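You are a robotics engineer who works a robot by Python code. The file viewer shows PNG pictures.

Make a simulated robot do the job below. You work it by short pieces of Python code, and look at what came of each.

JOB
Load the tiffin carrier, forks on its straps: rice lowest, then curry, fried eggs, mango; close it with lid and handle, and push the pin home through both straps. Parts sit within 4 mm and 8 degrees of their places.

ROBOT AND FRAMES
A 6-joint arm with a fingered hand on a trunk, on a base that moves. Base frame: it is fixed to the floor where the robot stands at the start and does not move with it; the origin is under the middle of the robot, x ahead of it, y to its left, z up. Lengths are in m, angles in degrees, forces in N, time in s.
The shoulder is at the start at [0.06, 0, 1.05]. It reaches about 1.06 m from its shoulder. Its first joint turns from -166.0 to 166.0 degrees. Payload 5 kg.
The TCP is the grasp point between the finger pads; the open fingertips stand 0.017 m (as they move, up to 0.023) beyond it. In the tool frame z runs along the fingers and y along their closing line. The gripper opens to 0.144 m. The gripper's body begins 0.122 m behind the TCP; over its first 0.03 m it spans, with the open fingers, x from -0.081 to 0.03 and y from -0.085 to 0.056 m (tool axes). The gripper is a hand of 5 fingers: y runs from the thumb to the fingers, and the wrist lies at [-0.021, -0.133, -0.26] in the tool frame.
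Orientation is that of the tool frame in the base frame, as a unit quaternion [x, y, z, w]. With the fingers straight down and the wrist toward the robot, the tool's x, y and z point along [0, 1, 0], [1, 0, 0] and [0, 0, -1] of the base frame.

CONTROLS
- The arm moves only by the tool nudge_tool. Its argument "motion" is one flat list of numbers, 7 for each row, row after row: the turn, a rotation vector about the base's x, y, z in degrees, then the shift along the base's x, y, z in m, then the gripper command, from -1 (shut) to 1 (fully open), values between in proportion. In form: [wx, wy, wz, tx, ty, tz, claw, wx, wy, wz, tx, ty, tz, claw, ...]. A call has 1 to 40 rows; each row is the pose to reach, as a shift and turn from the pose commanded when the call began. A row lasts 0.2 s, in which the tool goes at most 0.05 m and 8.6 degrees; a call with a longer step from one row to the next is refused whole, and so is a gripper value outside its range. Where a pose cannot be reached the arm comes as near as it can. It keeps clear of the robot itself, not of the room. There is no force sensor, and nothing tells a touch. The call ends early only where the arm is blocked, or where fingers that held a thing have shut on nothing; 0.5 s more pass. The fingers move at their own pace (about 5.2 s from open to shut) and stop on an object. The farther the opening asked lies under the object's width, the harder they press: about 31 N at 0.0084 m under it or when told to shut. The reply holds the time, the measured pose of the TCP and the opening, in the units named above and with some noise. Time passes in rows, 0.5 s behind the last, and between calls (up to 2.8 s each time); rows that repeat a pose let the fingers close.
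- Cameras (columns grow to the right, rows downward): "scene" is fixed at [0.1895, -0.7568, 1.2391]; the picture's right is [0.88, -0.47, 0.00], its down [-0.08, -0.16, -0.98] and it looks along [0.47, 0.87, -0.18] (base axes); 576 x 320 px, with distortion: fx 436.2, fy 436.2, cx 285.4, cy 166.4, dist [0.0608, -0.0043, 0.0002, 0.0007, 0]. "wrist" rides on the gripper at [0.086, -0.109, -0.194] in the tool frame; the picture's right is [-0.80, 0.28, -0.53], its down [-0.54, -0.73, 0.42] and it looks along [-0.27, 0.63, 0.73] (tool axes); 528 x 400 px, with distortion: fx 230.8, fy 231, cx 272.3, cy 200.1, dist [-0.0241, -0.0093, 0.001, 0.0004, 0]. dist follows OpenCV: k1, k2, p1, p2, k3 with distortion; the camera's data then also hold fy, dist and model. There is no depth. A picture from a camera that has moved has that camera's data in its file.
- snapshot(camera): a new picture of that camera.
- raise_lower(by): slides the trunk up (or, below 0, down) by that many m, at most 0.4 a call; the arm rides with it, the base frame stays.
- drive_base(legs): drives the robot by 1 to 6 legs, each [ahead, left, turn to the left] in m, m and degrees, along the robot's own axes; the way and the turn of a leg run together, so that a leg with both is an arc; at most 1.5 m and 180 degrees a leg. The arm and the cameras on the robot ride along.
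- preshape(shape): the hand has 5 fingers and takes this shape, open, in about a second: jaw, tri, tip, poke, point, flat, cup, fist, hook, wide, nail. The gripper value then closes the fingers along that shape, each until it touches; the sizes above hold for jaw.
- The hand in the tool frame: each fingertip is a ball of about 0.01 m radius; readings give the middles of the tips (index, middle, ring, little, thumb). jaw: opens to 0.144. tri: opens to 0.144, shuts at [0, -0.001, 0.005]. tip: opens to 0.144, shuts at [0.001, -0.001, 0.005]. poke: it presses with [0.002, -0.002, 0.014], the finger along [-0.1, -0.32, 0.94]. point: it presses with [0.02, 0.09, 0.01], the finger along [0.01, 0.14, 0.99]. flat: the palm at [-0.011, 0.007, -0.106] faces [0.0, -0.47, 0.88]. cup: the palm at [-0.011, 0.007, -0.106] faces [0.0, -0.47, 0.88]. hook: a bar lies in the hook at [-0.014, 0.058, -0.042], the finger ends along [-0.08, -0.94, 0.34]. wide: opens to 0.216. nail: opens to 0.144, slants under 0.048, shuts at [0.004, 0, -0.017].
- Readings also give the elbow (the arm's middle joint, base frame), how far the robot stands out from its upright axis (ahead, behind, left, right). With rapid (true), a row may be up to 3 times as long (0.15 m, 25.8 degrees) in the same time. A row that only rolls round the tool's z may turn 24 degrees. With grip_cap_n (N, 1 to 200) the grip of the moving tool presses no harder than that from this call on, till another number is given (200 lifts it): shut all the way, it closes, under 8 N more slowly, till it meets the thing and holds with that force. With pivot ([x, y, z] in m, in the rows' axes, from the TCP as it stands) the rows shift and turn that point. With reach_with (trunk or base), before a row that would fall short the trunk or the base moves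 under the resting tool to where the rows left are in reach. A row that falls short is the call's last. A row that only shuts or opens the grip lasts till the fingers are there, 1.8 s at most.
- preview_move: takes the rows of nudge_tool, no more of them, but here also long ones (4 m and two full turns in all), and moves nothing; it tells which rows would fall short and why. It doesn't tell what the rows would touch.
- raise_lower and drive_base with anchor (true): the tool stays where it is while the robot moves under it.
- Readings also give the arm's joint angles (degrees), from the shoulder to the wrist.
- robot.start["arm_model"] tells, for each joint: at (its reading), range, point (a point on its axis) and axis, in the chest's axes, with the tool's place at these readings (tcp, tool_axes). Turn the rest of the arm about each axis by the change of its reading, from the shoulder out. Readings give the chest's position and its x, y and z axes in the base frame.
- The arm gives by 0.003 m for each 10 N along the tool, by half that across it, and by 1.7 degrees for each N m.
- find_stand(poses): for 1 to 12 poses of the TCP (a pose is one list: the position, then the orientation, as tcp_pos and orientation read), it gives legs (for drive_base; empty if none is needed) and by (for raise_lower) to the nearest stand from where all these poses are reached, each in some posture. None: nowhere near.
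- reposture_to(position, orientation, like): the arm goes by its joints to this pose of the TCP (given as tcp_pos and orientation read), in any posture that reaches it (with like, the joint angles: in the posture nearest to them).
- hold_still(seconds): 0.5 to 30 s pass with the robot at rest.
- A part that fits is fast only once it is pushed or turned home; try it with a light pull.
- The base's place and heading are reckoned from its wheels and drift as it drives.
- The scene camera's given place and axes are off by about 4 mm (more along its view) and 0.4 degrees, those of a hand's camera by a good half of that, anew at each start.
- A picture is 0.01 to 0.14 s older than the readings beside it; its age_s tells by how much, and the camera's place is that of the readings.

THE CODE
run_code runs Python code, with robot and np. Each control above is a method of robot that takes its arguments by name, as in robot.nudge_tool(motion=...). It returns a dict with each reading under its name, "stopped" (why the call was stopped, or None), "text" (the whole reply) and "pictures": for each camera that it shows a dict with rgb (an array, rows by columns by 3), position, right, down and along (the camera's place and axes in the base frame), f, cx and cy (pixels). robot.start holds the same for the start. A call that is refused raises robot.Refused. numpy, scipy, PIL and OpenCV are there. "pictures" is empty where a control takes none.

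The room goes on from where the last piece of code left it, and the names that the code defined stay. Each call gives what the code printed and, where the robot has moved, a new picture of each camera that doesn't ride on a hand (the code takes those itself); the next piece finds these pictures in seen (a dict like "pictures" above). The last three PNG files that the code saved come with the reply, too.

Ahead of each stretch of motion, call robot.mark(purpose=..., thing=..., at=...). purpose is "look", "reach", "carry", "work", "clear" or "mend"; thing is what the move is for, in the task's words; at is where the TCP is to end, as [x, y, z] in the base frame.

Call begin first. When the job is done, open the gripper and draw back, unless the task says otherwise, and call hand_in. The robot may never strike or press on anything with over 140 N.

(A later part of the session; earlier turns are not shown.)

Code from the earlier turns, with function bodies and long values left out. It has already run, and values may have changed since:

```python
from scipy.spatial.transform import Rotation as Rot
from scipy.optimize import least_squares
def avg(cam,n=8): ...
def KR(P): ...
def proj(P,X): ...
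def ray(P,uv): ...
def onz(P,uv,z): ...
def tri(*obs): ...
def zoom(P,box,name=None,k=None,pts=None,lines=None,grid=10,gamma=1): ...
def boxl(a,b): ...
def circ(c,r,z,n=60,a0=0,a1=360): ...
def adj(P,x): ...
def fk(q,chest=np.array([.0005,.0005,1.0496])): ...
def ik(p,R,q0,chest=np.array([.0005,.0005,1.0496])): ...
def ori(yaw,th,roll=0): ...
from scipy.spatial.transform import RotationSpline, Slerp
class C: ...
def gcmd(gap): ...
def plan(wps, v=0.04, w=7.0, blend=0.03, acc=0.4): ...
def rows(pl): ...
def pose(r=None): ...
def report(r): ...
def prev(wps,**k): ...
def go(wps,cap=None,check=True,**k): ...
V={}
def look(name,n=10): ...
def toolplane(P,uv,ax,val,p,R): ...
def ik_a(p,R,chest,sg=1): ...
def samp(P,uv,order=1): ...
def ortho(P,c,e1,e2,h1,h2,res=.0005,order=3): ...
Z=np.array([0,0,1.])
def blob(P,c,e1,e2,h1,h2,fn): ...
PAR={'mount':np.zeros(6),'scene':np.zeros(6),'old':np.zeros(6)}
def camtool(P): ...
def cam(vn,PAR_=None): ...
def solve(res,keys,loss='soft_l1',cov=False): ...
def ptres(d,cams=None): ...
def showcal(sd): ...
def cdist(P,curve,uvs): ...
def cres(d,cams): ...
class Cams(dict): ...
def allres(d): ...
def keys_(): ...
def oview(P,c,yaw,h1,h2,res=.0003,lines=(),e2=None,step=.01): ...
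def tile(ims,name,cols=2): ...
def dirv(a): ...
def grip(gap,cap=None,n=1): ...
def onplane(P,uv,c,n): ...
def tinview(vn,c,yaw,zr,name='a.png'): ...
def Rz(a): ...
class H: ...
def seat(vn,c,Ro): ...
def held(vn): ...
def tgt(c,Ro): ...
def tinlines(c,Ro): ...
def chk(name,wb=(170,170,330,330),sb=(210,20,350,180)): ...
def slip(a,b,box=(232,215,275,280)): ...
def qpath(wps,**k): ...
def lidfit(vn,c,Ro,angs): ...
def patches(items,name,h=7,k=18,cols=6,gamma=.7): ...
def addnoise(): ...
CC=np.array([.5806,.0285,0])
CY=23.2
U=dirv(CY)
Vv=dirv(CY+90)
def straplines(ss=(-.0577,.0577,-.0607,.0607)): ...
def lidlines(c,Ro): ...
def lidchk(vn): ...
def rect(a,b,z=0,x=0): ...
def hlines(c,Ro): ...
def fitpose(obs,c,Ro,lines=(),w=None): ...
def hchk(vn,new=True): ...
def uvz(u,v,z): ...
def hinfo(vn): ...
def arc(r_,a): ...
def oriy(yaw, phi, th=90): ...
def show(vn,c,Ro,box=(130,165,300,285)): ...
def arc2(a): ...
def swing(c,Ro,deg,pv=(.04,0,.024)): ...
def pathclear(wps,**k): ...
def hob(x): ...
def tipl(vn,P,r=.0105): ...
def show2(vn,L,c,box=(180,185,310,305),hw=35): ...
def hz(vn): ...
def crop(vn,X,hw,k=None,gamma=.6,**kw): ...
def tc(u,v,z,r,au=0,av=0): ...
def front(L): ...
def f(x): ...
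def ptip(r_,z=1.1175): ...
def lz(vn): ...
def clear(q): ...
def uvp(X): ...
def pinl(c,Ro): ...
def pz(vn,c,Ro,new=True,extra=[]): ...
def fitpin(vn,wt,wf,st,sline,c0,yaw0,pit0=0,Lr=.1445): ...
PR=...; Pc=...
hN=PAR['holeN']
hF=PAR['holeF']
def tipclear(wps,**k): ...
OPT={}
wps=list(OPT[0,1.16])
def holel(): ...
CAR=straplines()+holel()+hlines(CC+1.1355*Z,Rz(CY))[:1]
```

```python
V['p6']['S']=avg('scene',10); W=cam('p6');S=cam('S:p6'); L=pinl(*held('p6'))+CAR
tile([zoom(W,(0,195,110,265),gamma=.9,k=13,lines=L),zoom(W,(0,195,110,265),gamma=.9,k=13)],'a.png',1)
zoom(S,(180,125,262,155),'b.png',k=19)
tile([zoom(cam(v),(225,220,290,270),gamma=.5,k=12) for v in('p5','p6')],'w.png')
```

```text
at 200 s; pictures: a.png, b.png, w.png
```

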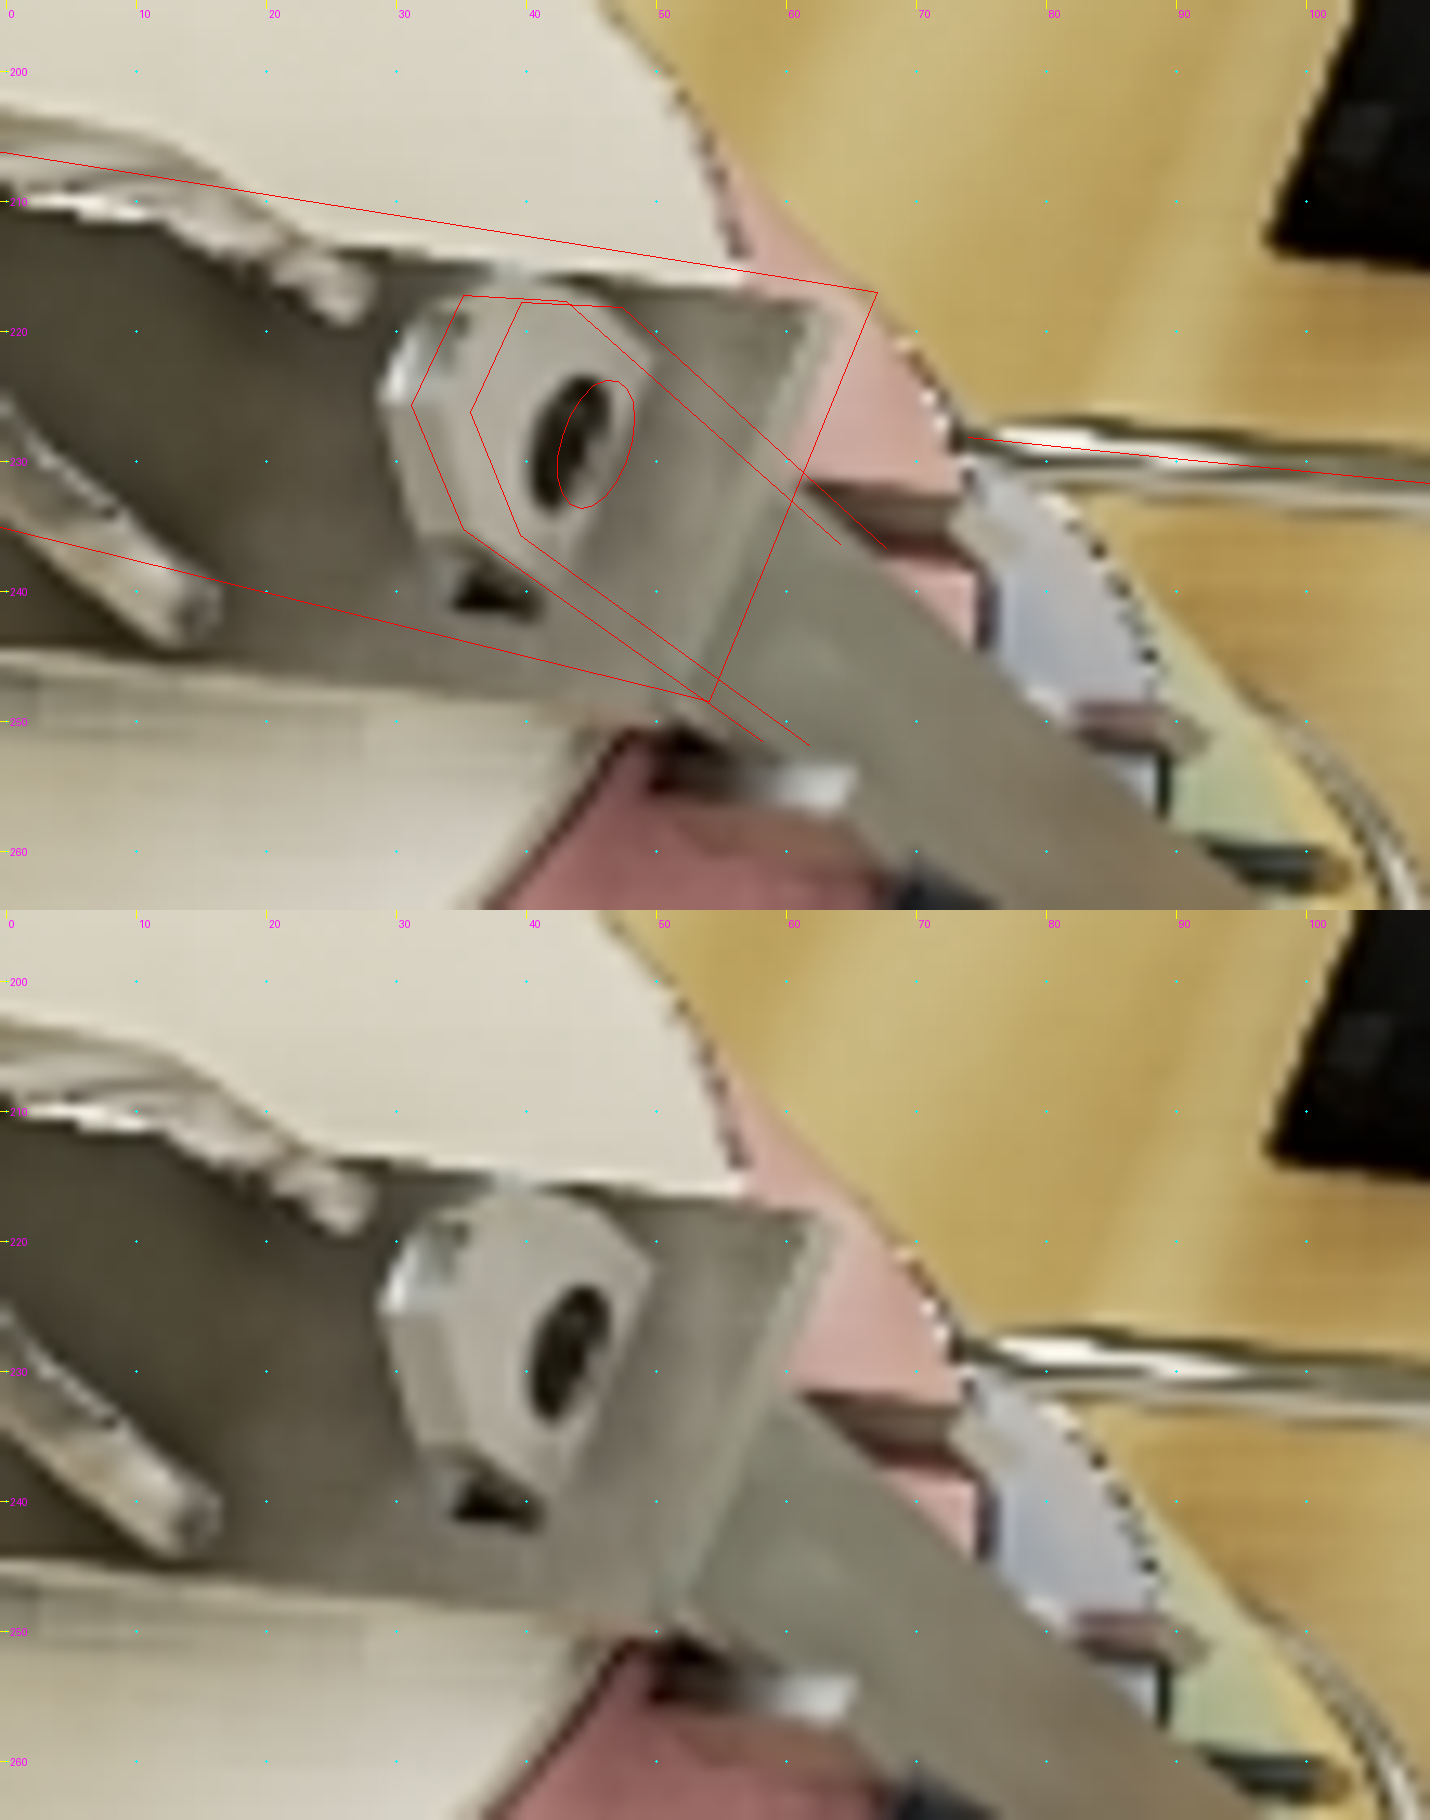

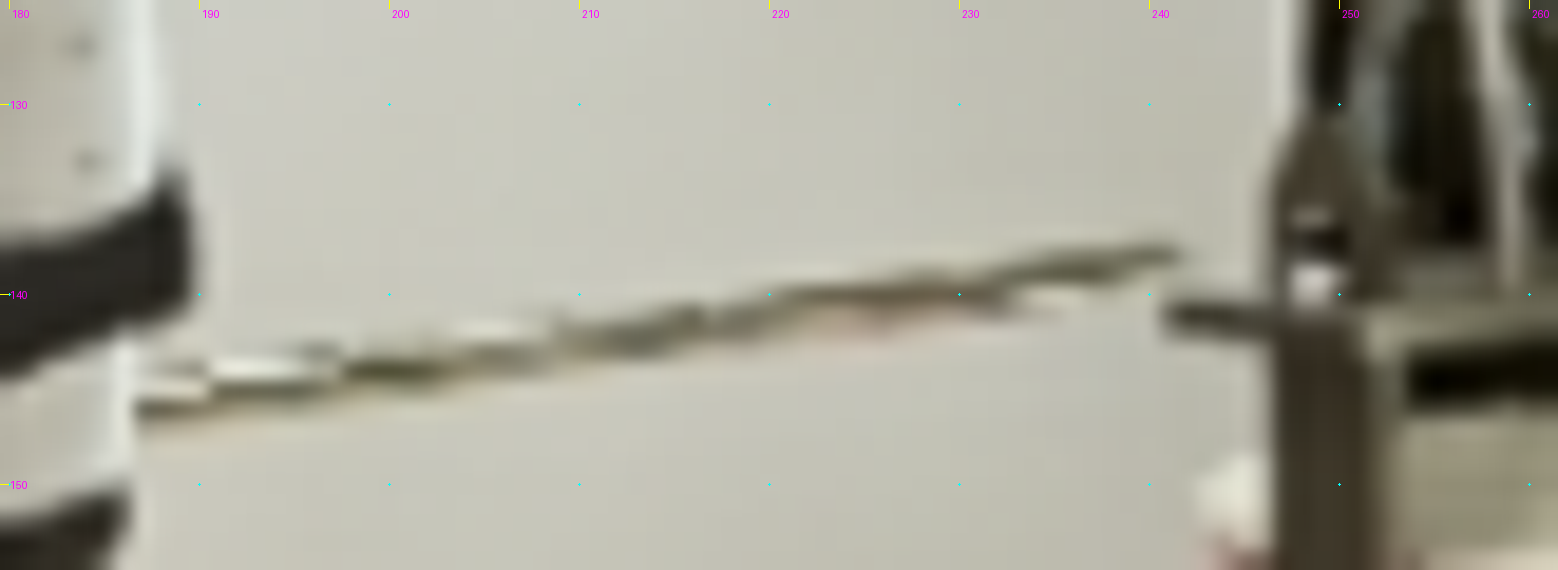

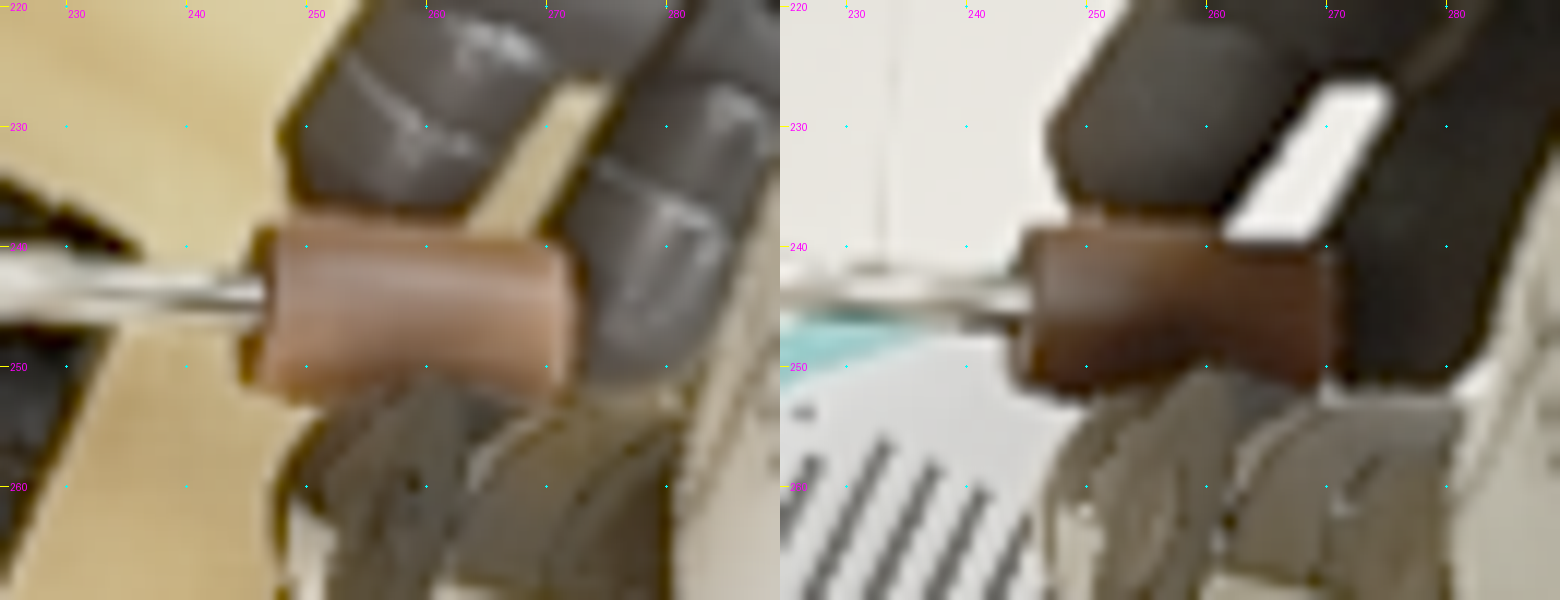

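```python
def relfit(vn,wh,wt,wf,st,sline,wline=None):
    W=cam(vn);S=cam('S:'+vn); c0,R0=held(vn); e0=Rot.from_matrix(R0).as_euler('ZYX',degrees=True)
    def mk(x): return x[:3],Rot.from_euler('ZY',x[3:5],degrees=True).as_matrix()
    def f(x):
        c,R=mk(x); a=R[:,0]; d=x[5:8]; h=uvz(-.0607,.0002,x[8])
        r=[proj(W,c-d)-wf,proj(W,h-d)-wh,proj(S,h)-(248.8,138.),cdist(S,np.linspace(c-.02*a,c+.16*a,50),sline),d/.0012*.35,(c-d-c0)/.0015*.35,[(x[8]-1.1412)/.0007*.35]]
        if wt is not None: r.append(proj(W,c+.1445*a-d)-wt)
        if st is not None: r.append(proj(S,c+.1445*a)-st)
        if wline is not None: r.append(cdist(W,np.linspace(c,c+.15*a,50)-d,wline))
        return np.concatenate(r)
    o=least_squares(f,np.r_[c0,e0[:2],0,0,0,1.141],x_scale=[.003]*3+[1,1]+[.003]*4); c,R=mk(o.x)
    print('front',uvp(c),'tip',uvp(c+.1445*R[:,0]),'yaw,pitch',o.x[3:5].round(2),'d',o.x[5:8].round(4),'holez',round(o.x[8],4),'\nres',o.fun.round(1)); return c,R,o.x[8]
c,R,zh=relfit('p6',(43.4,228.6),(72.5,228.1),(245,244.3),(241.8,137.9),[(190,145.4),(200,143.9),(212,142.2),(225,140.4),(235,138.9)])
```

```text
front [-0.2261 -0.0021  1.1422] tip [-0.0816 -0.0018  1.1429] yaw,pitch [23.3  -0.28] d [-0.0001 -0.0008 -0.0027] holez 1.1407 
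res [-0.4 -0.  -0.  -0.1 -0.  -0.2 -0.1 -0.  -0.1 -0.1 -0.1 -0.  -0.2 -0.8  0.1 -0.   0.1 -0.3  0.3  0.1  0.1 -0.1]
at 200 s; pictures: none, as the robot has not moved
```

```python
robot.mark(purpose='work',thing='pin',at=[float(x) for x in C.p+.157*U+.002*Vv-.002*Z])
d_=.002*Vv-.0018*Z
go([(C.p+d_+.01*U,None,None),(C.p+d_+.019*U,None,None)],v=.005,acc=.5,blend=.003)
def pv(vn,box=(20,195,130,265)):
    look(vn); addnoise(); V[vn]['S']=avg('scene',8); W=cam(vn);S=cam('S:'+vn); L=pinl(*held(vn))+CAR
    k=int(1500/(box[2]-box[0])); tile([zoom(W,box,gamma=.8,k=k,lines=L),zoom(W,box,gamma=.8,k=k)],'a.png',1)
    tile([zoom(S,(190,120,305,155),k=13,gamma=.8,lines=L),zoom(S,(190,120,305,155),k=13,gamma=.8)],'b.png',1)
    tile([zoom(cam(v),(225,220,290,270),gamma=.5,k=12) for v in('p6',vn)],'w.png'); print(C.last['fingertips'],uvp(camtool(V[vn]['W'])[0]),uvp(C.p))
pv('p7')
```

```text
t 201.8 tcp [ 0.3705 -0.0575  1.1454] err mm [ 1.2 -0.1 -0.1] deg [-0.29  0.2  -0.17] gap 0.0095 q [-63.3, -28.6, 0.0, 134.0, -67.0, 123.6, 113.3] chest [0.1115, -0.1886, 1.1472] stopped None
[[0.0128, 0.0141, 0.0061], [-0.0131, 0.012, 0.0041], [-0.0365, -0.006, -0.0934], [-0.0527, -0.0082, -0.0996], [-0.0006, -0.0163, 0.0038]] [-0.228   0.0049  1.1447] [-0.228   0.0042  1.1455]
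at 202 s; pictures: scene, a.png, b.png, w.png
```

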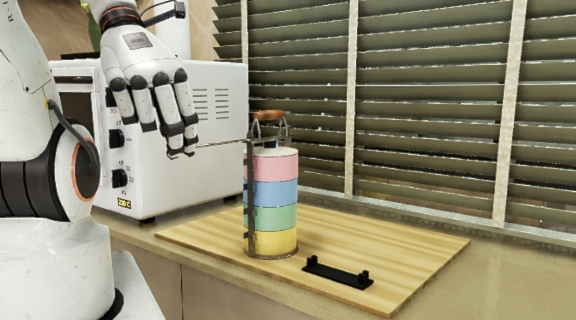

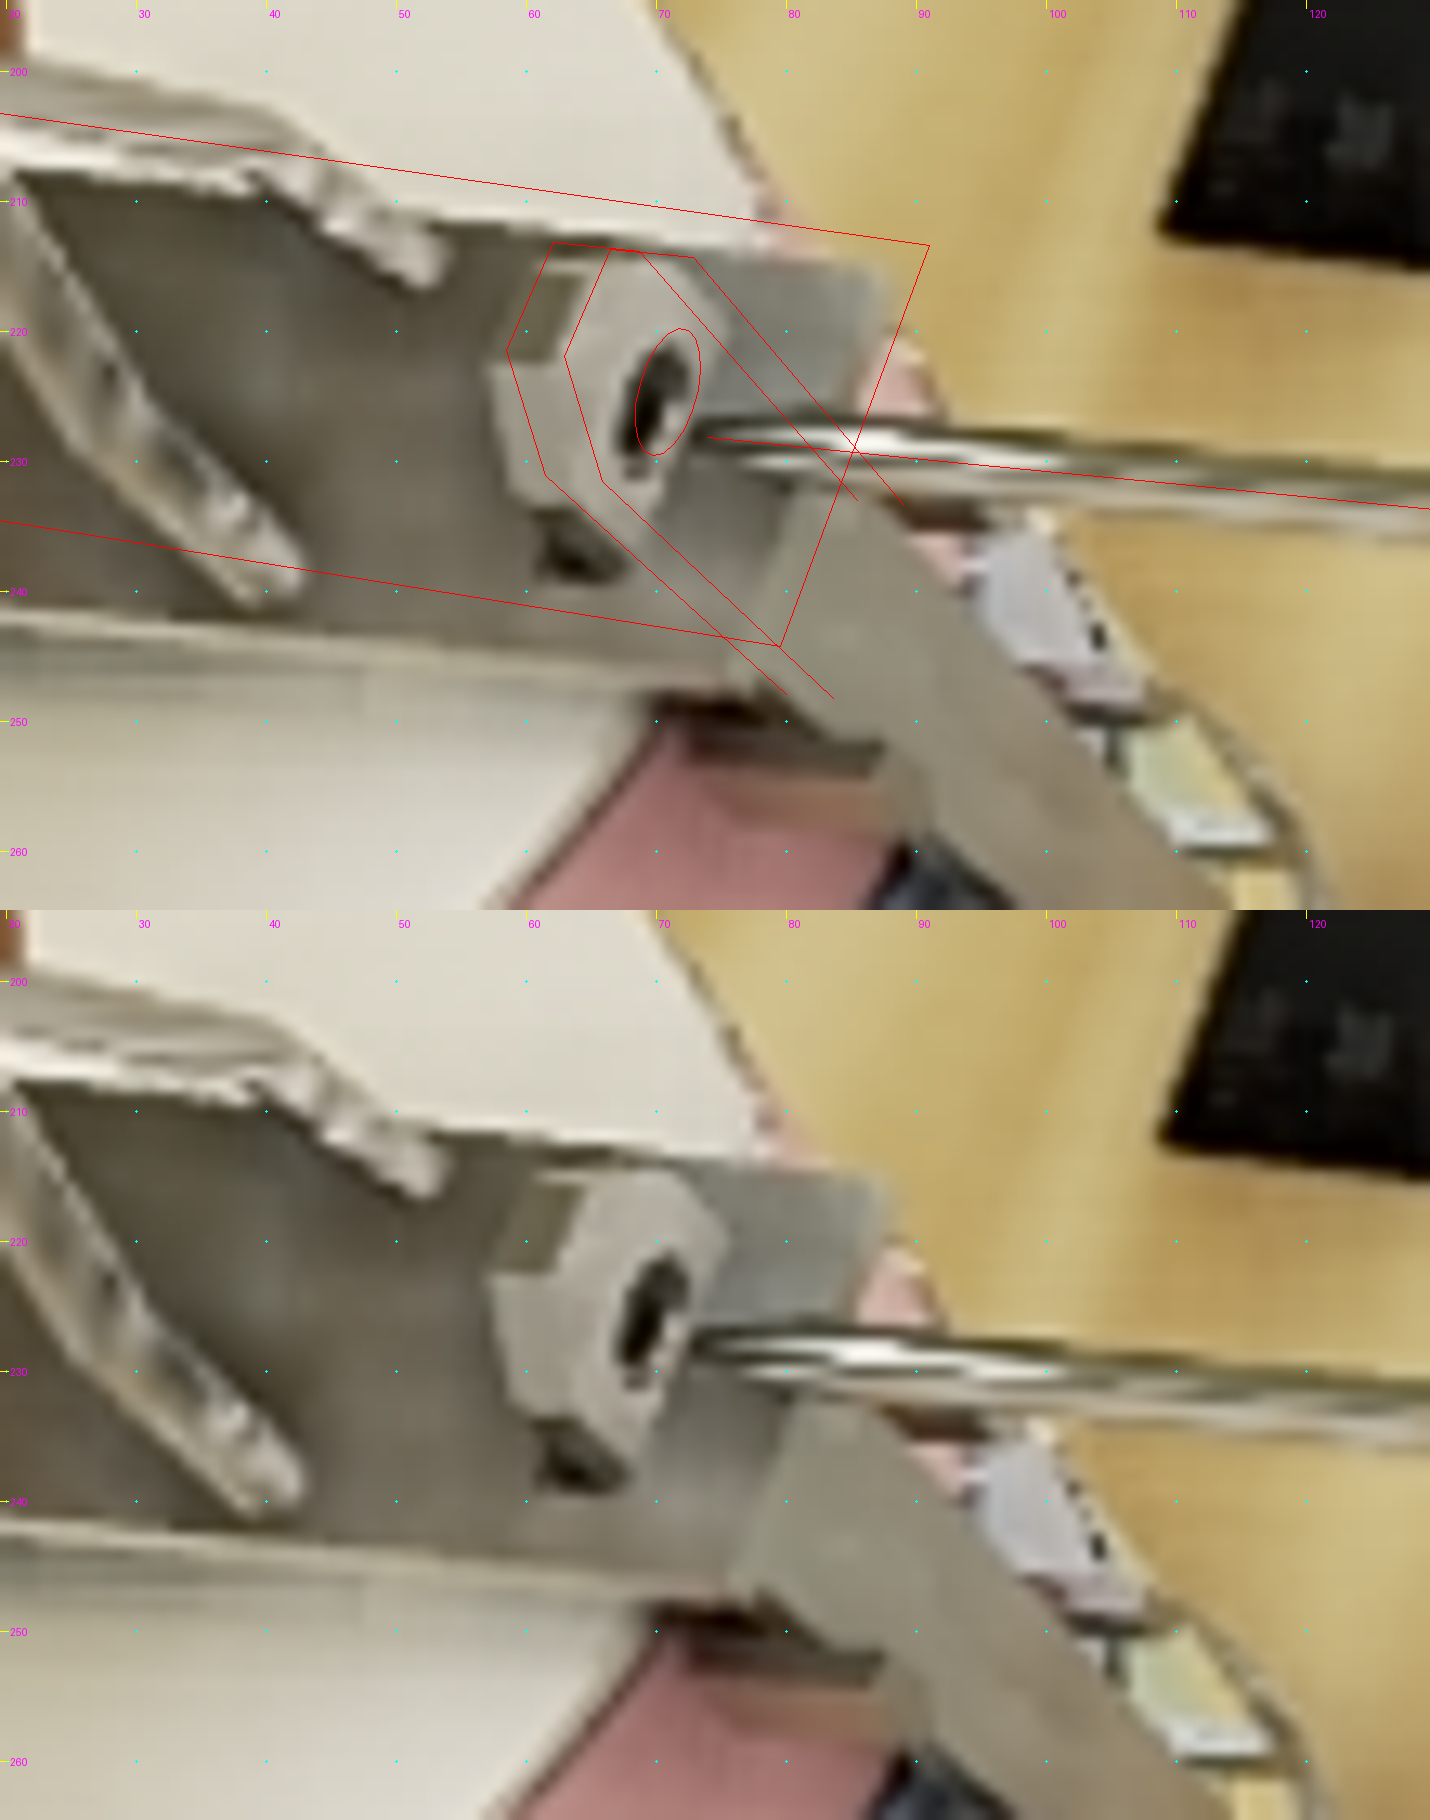

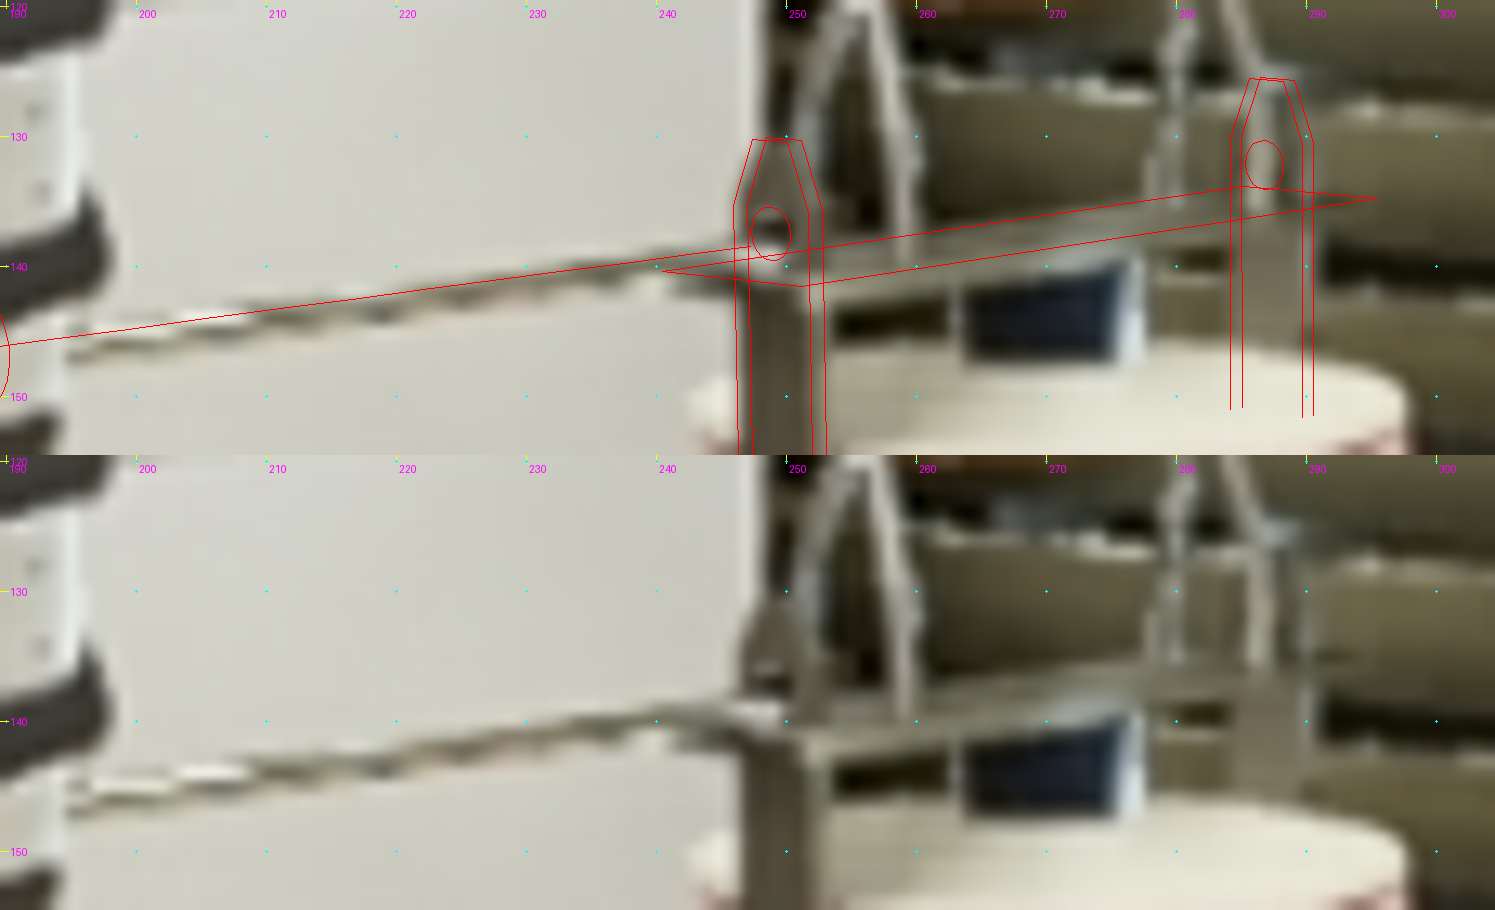

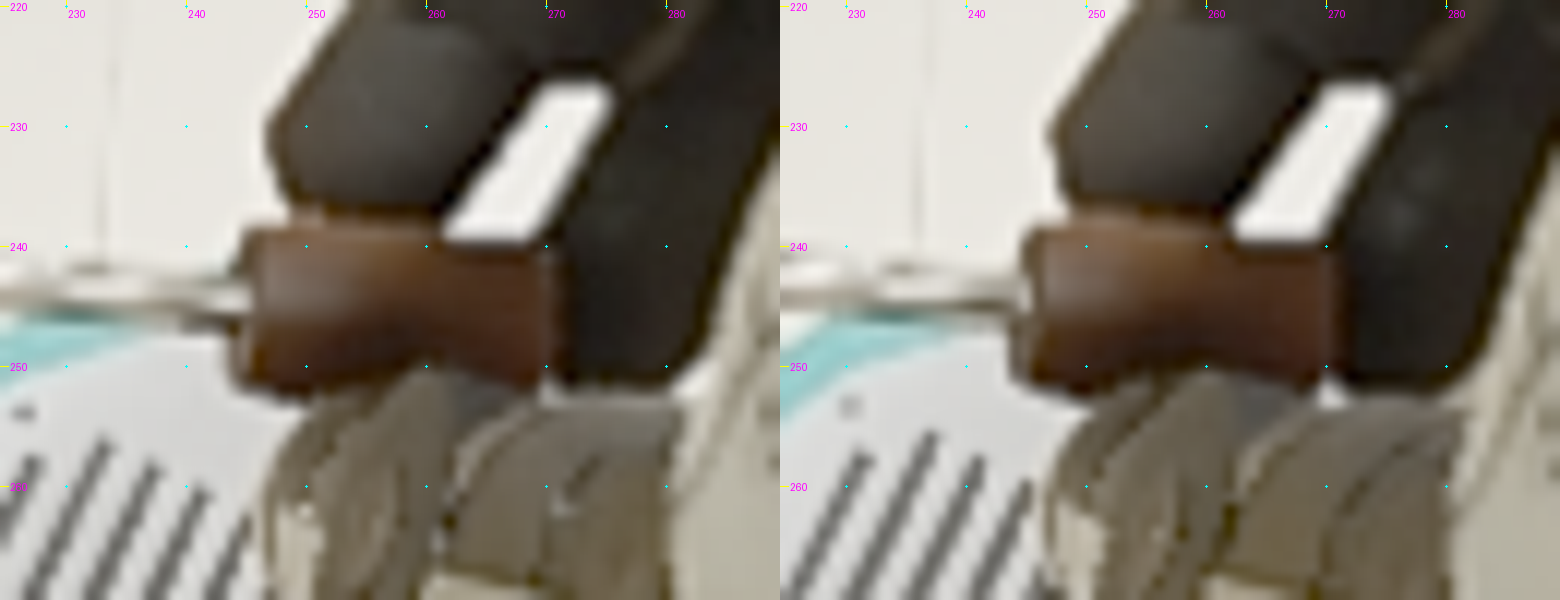

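```python
c,R,zh=relfit('p7',(69.7,226.3),(72.2,228),(245,244.3),None,[(198,145.8),(210,144.1),(222,142.4),(234,140.6),(243,139.4)])
```

```text
front [-0.2071  0.0009  1.139 ] tip [-0.0626  0.0011  1.1394] yaw,pitch [23.29 -0.15] d [ 0.0008 -0.0016 -0.0019] holez 1.1406 
res [-0.4 -0.   0.  -0.1 -0.  -0.2  0.  -0.  -0.1 -0.1 -0.2  0.2 -0.5 -0.5  0.1  0.   0.1 -0.3  0.3  0.1]
at 202 s; pictures: none, as the robot has not moved
```

```python
d_=-.0007*Vv+.0012*Z
go([(C.p+d_+.003*U,None,None),(C.p+d_+.02*U,None,None)],v=.004,acc=.5,blend=.002)
pv('p8')
```

```text
t 203.5 tcp [ 0.3887 -0.0509  1.1472] err mm [ 0.7 -0.7  0.5] deg [-0.17  0.32 -0.27] gap 0.0098 q [-60.6, -26.0, 0.0, 132.0, -66.5, 121.0, 112.6] chest [0.1115, -0.1886, 1.1472] stopped None
[[0.0128, 0.0141, 0.0061], [-0.0131, 0.012, 0.0041], [-0.0365, -0.006, -0.0934], [-0.0537, -0.0071, -0.1002], [-0.0006, -0.0163, 0.0038]] [-0.2071  0.0017  1.146 ] [-0.208   0.0035  1.1467]
at 204 s; pictures: scene, a.png, b.png, w.png
```

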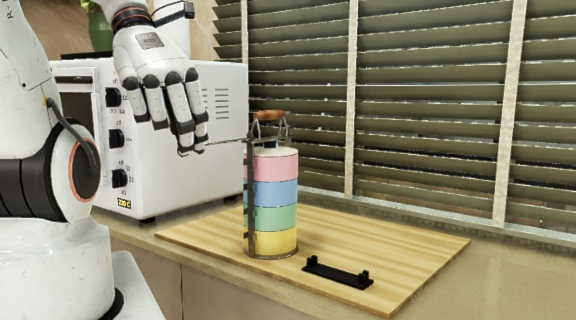

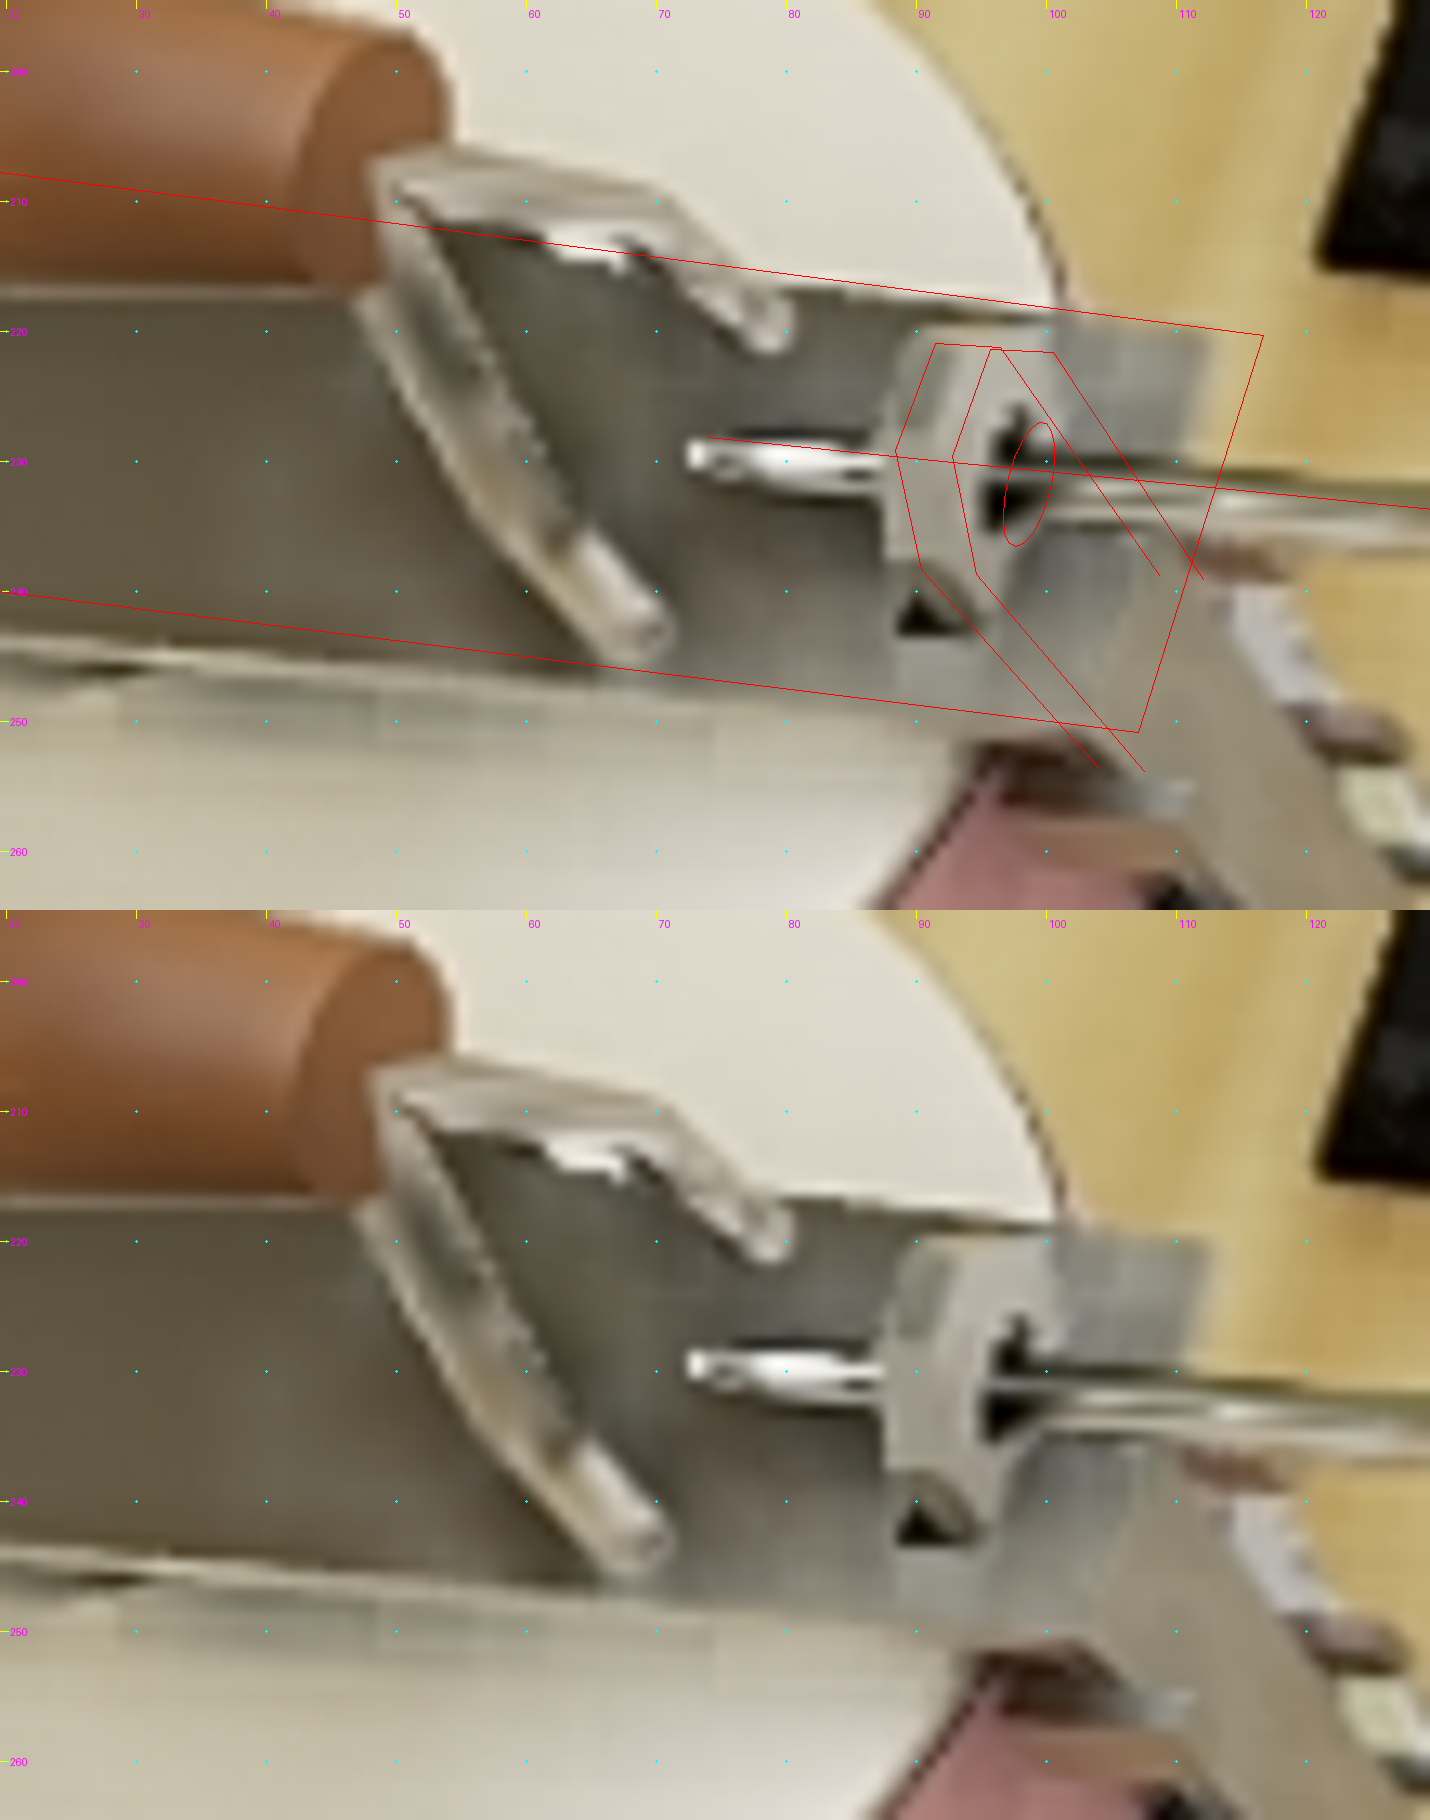

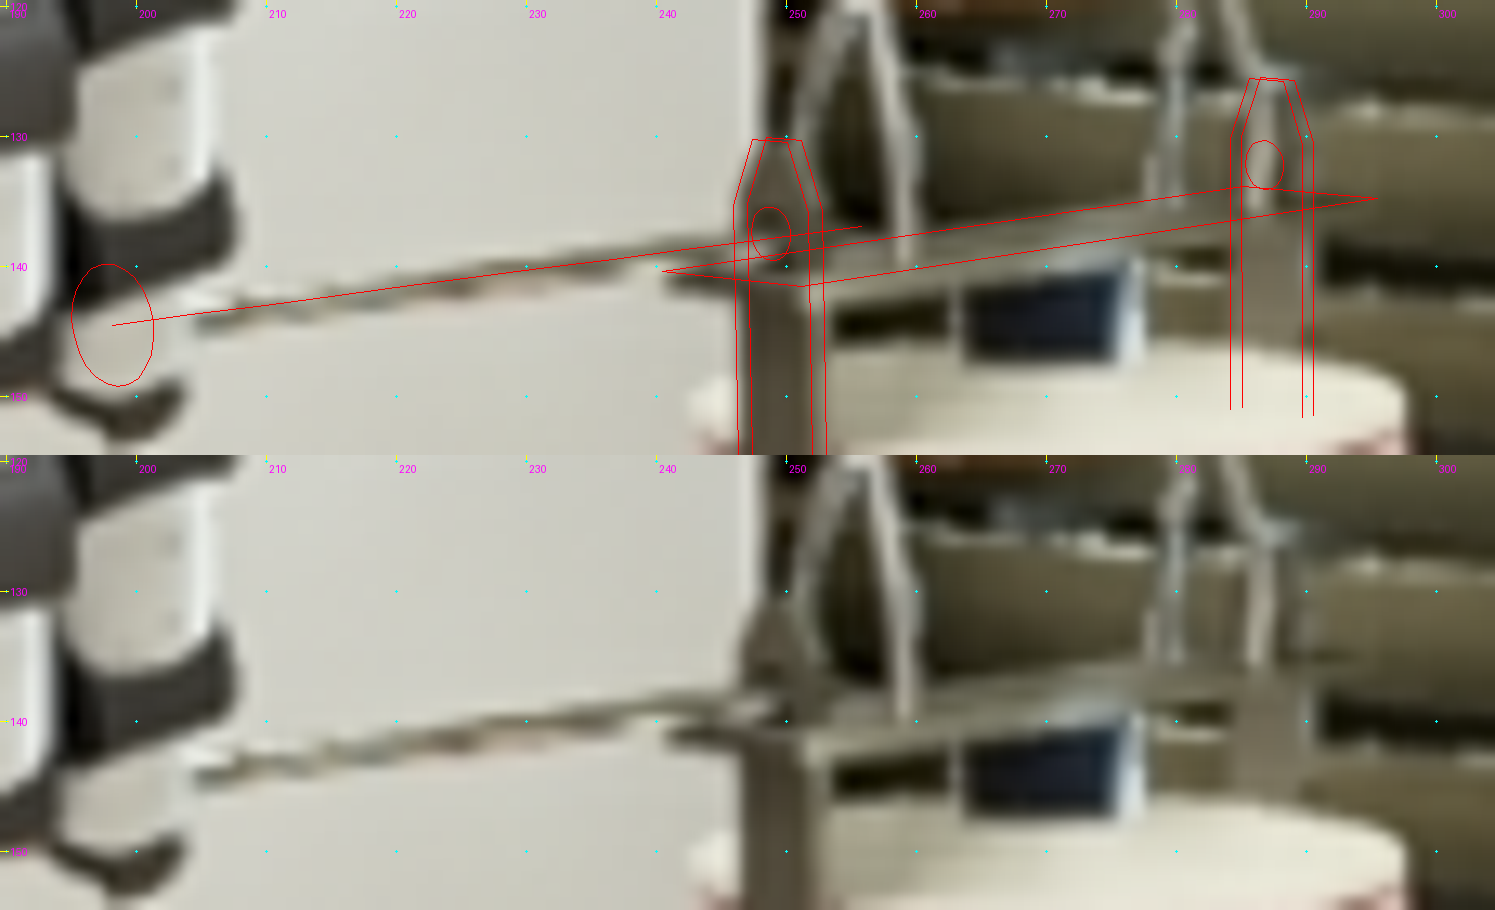

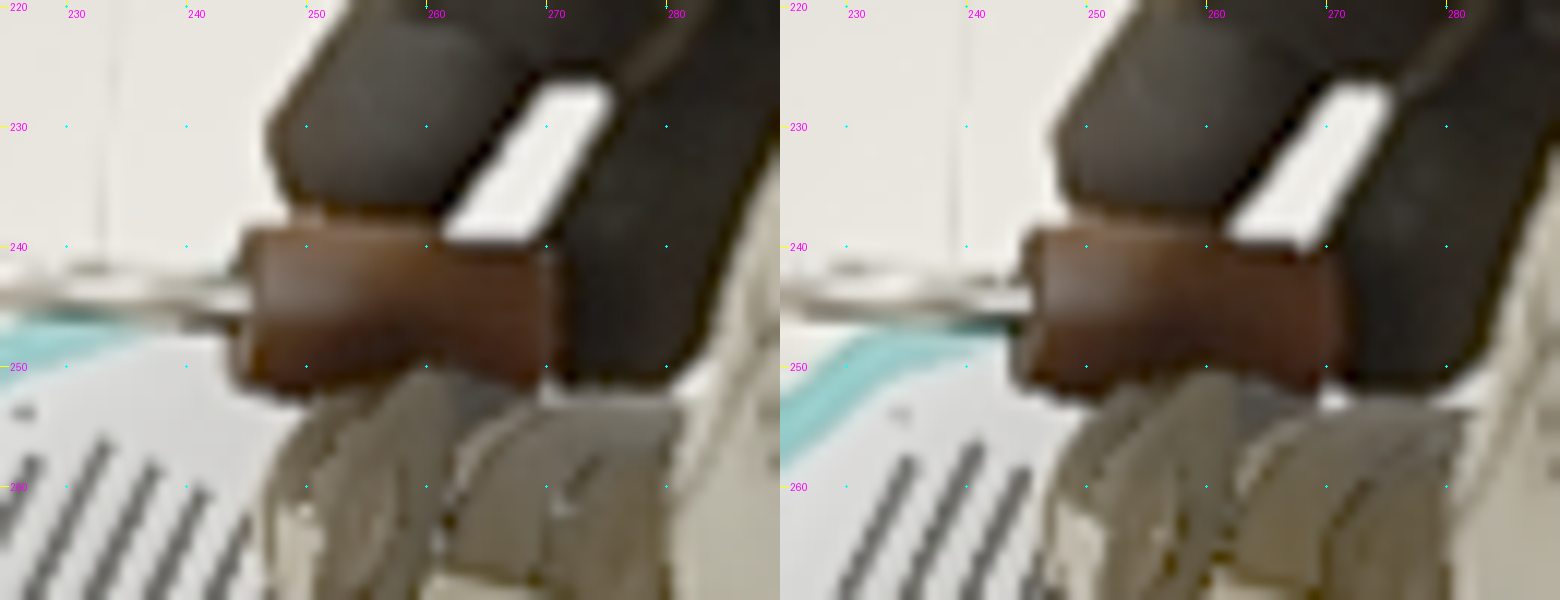

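```python
c,R,zh=relfit('p8',(97,230.4),(72.3,229.5),(245,244.4),None,[(207,143.6),(215,142.6),(226,141.1),(236,139.7),(243,138.8)])
seat('p8',held('p8')[0],R)
d_=.0008*Vv
go([(C.p+d_+.02*U,None,None),(C.p+d_+.088*U,None,None)],v=.009,acc=.4,blend=.002)
pv('p9',box=(20,195,230,275))
zoom(cam('p9'),(35,200,115,255),'w.png',k=18,gamma=.8,lines=holel())
```

```text
front [-0.1876  0.0002  1.1407] tip [-0.0431  0.0013  1.1403] yaw,pitch [23.67  0.14] d [-0.0013  0.0001 -0.0016] holez 1.1408 
res [-0.2 -0.   0.1  0.1 -0.  -0.3  0.1 -0.  -0.1 -0.1 -0.1 -0.4  0.  -0.5  0.   0.1  0.2 -0.2  0.1  0. ]
seat [ 0.0187 -0.0048  0.0086]
t 206.2 tcp [ 0.4688 -0.0147  1.147 ] err mm [0.2 0.1 0.3] deg [-0.28  0.2  -0.29] gap 0.0092 q [-52.1, -13.1, 0.0, 121.6, -64.8, 112.3, 111.3] chest [0.1118, -0.1883, 1.1472] stopped None
[[0.0128, 0.0141, 0.0061], [-0.0137, 0.0121, 0.0043], [-0.0365, -0.006, -0.0934], [-0.0537, -0.0071, -0.1002], [-0.0006, -0.0163, 0.0038]] [-0.1185  0.0043  1.1457] [-0.12    0.0043  1.1467]
at 206 s; pictures: scene, a.png, b.png, w.png
```

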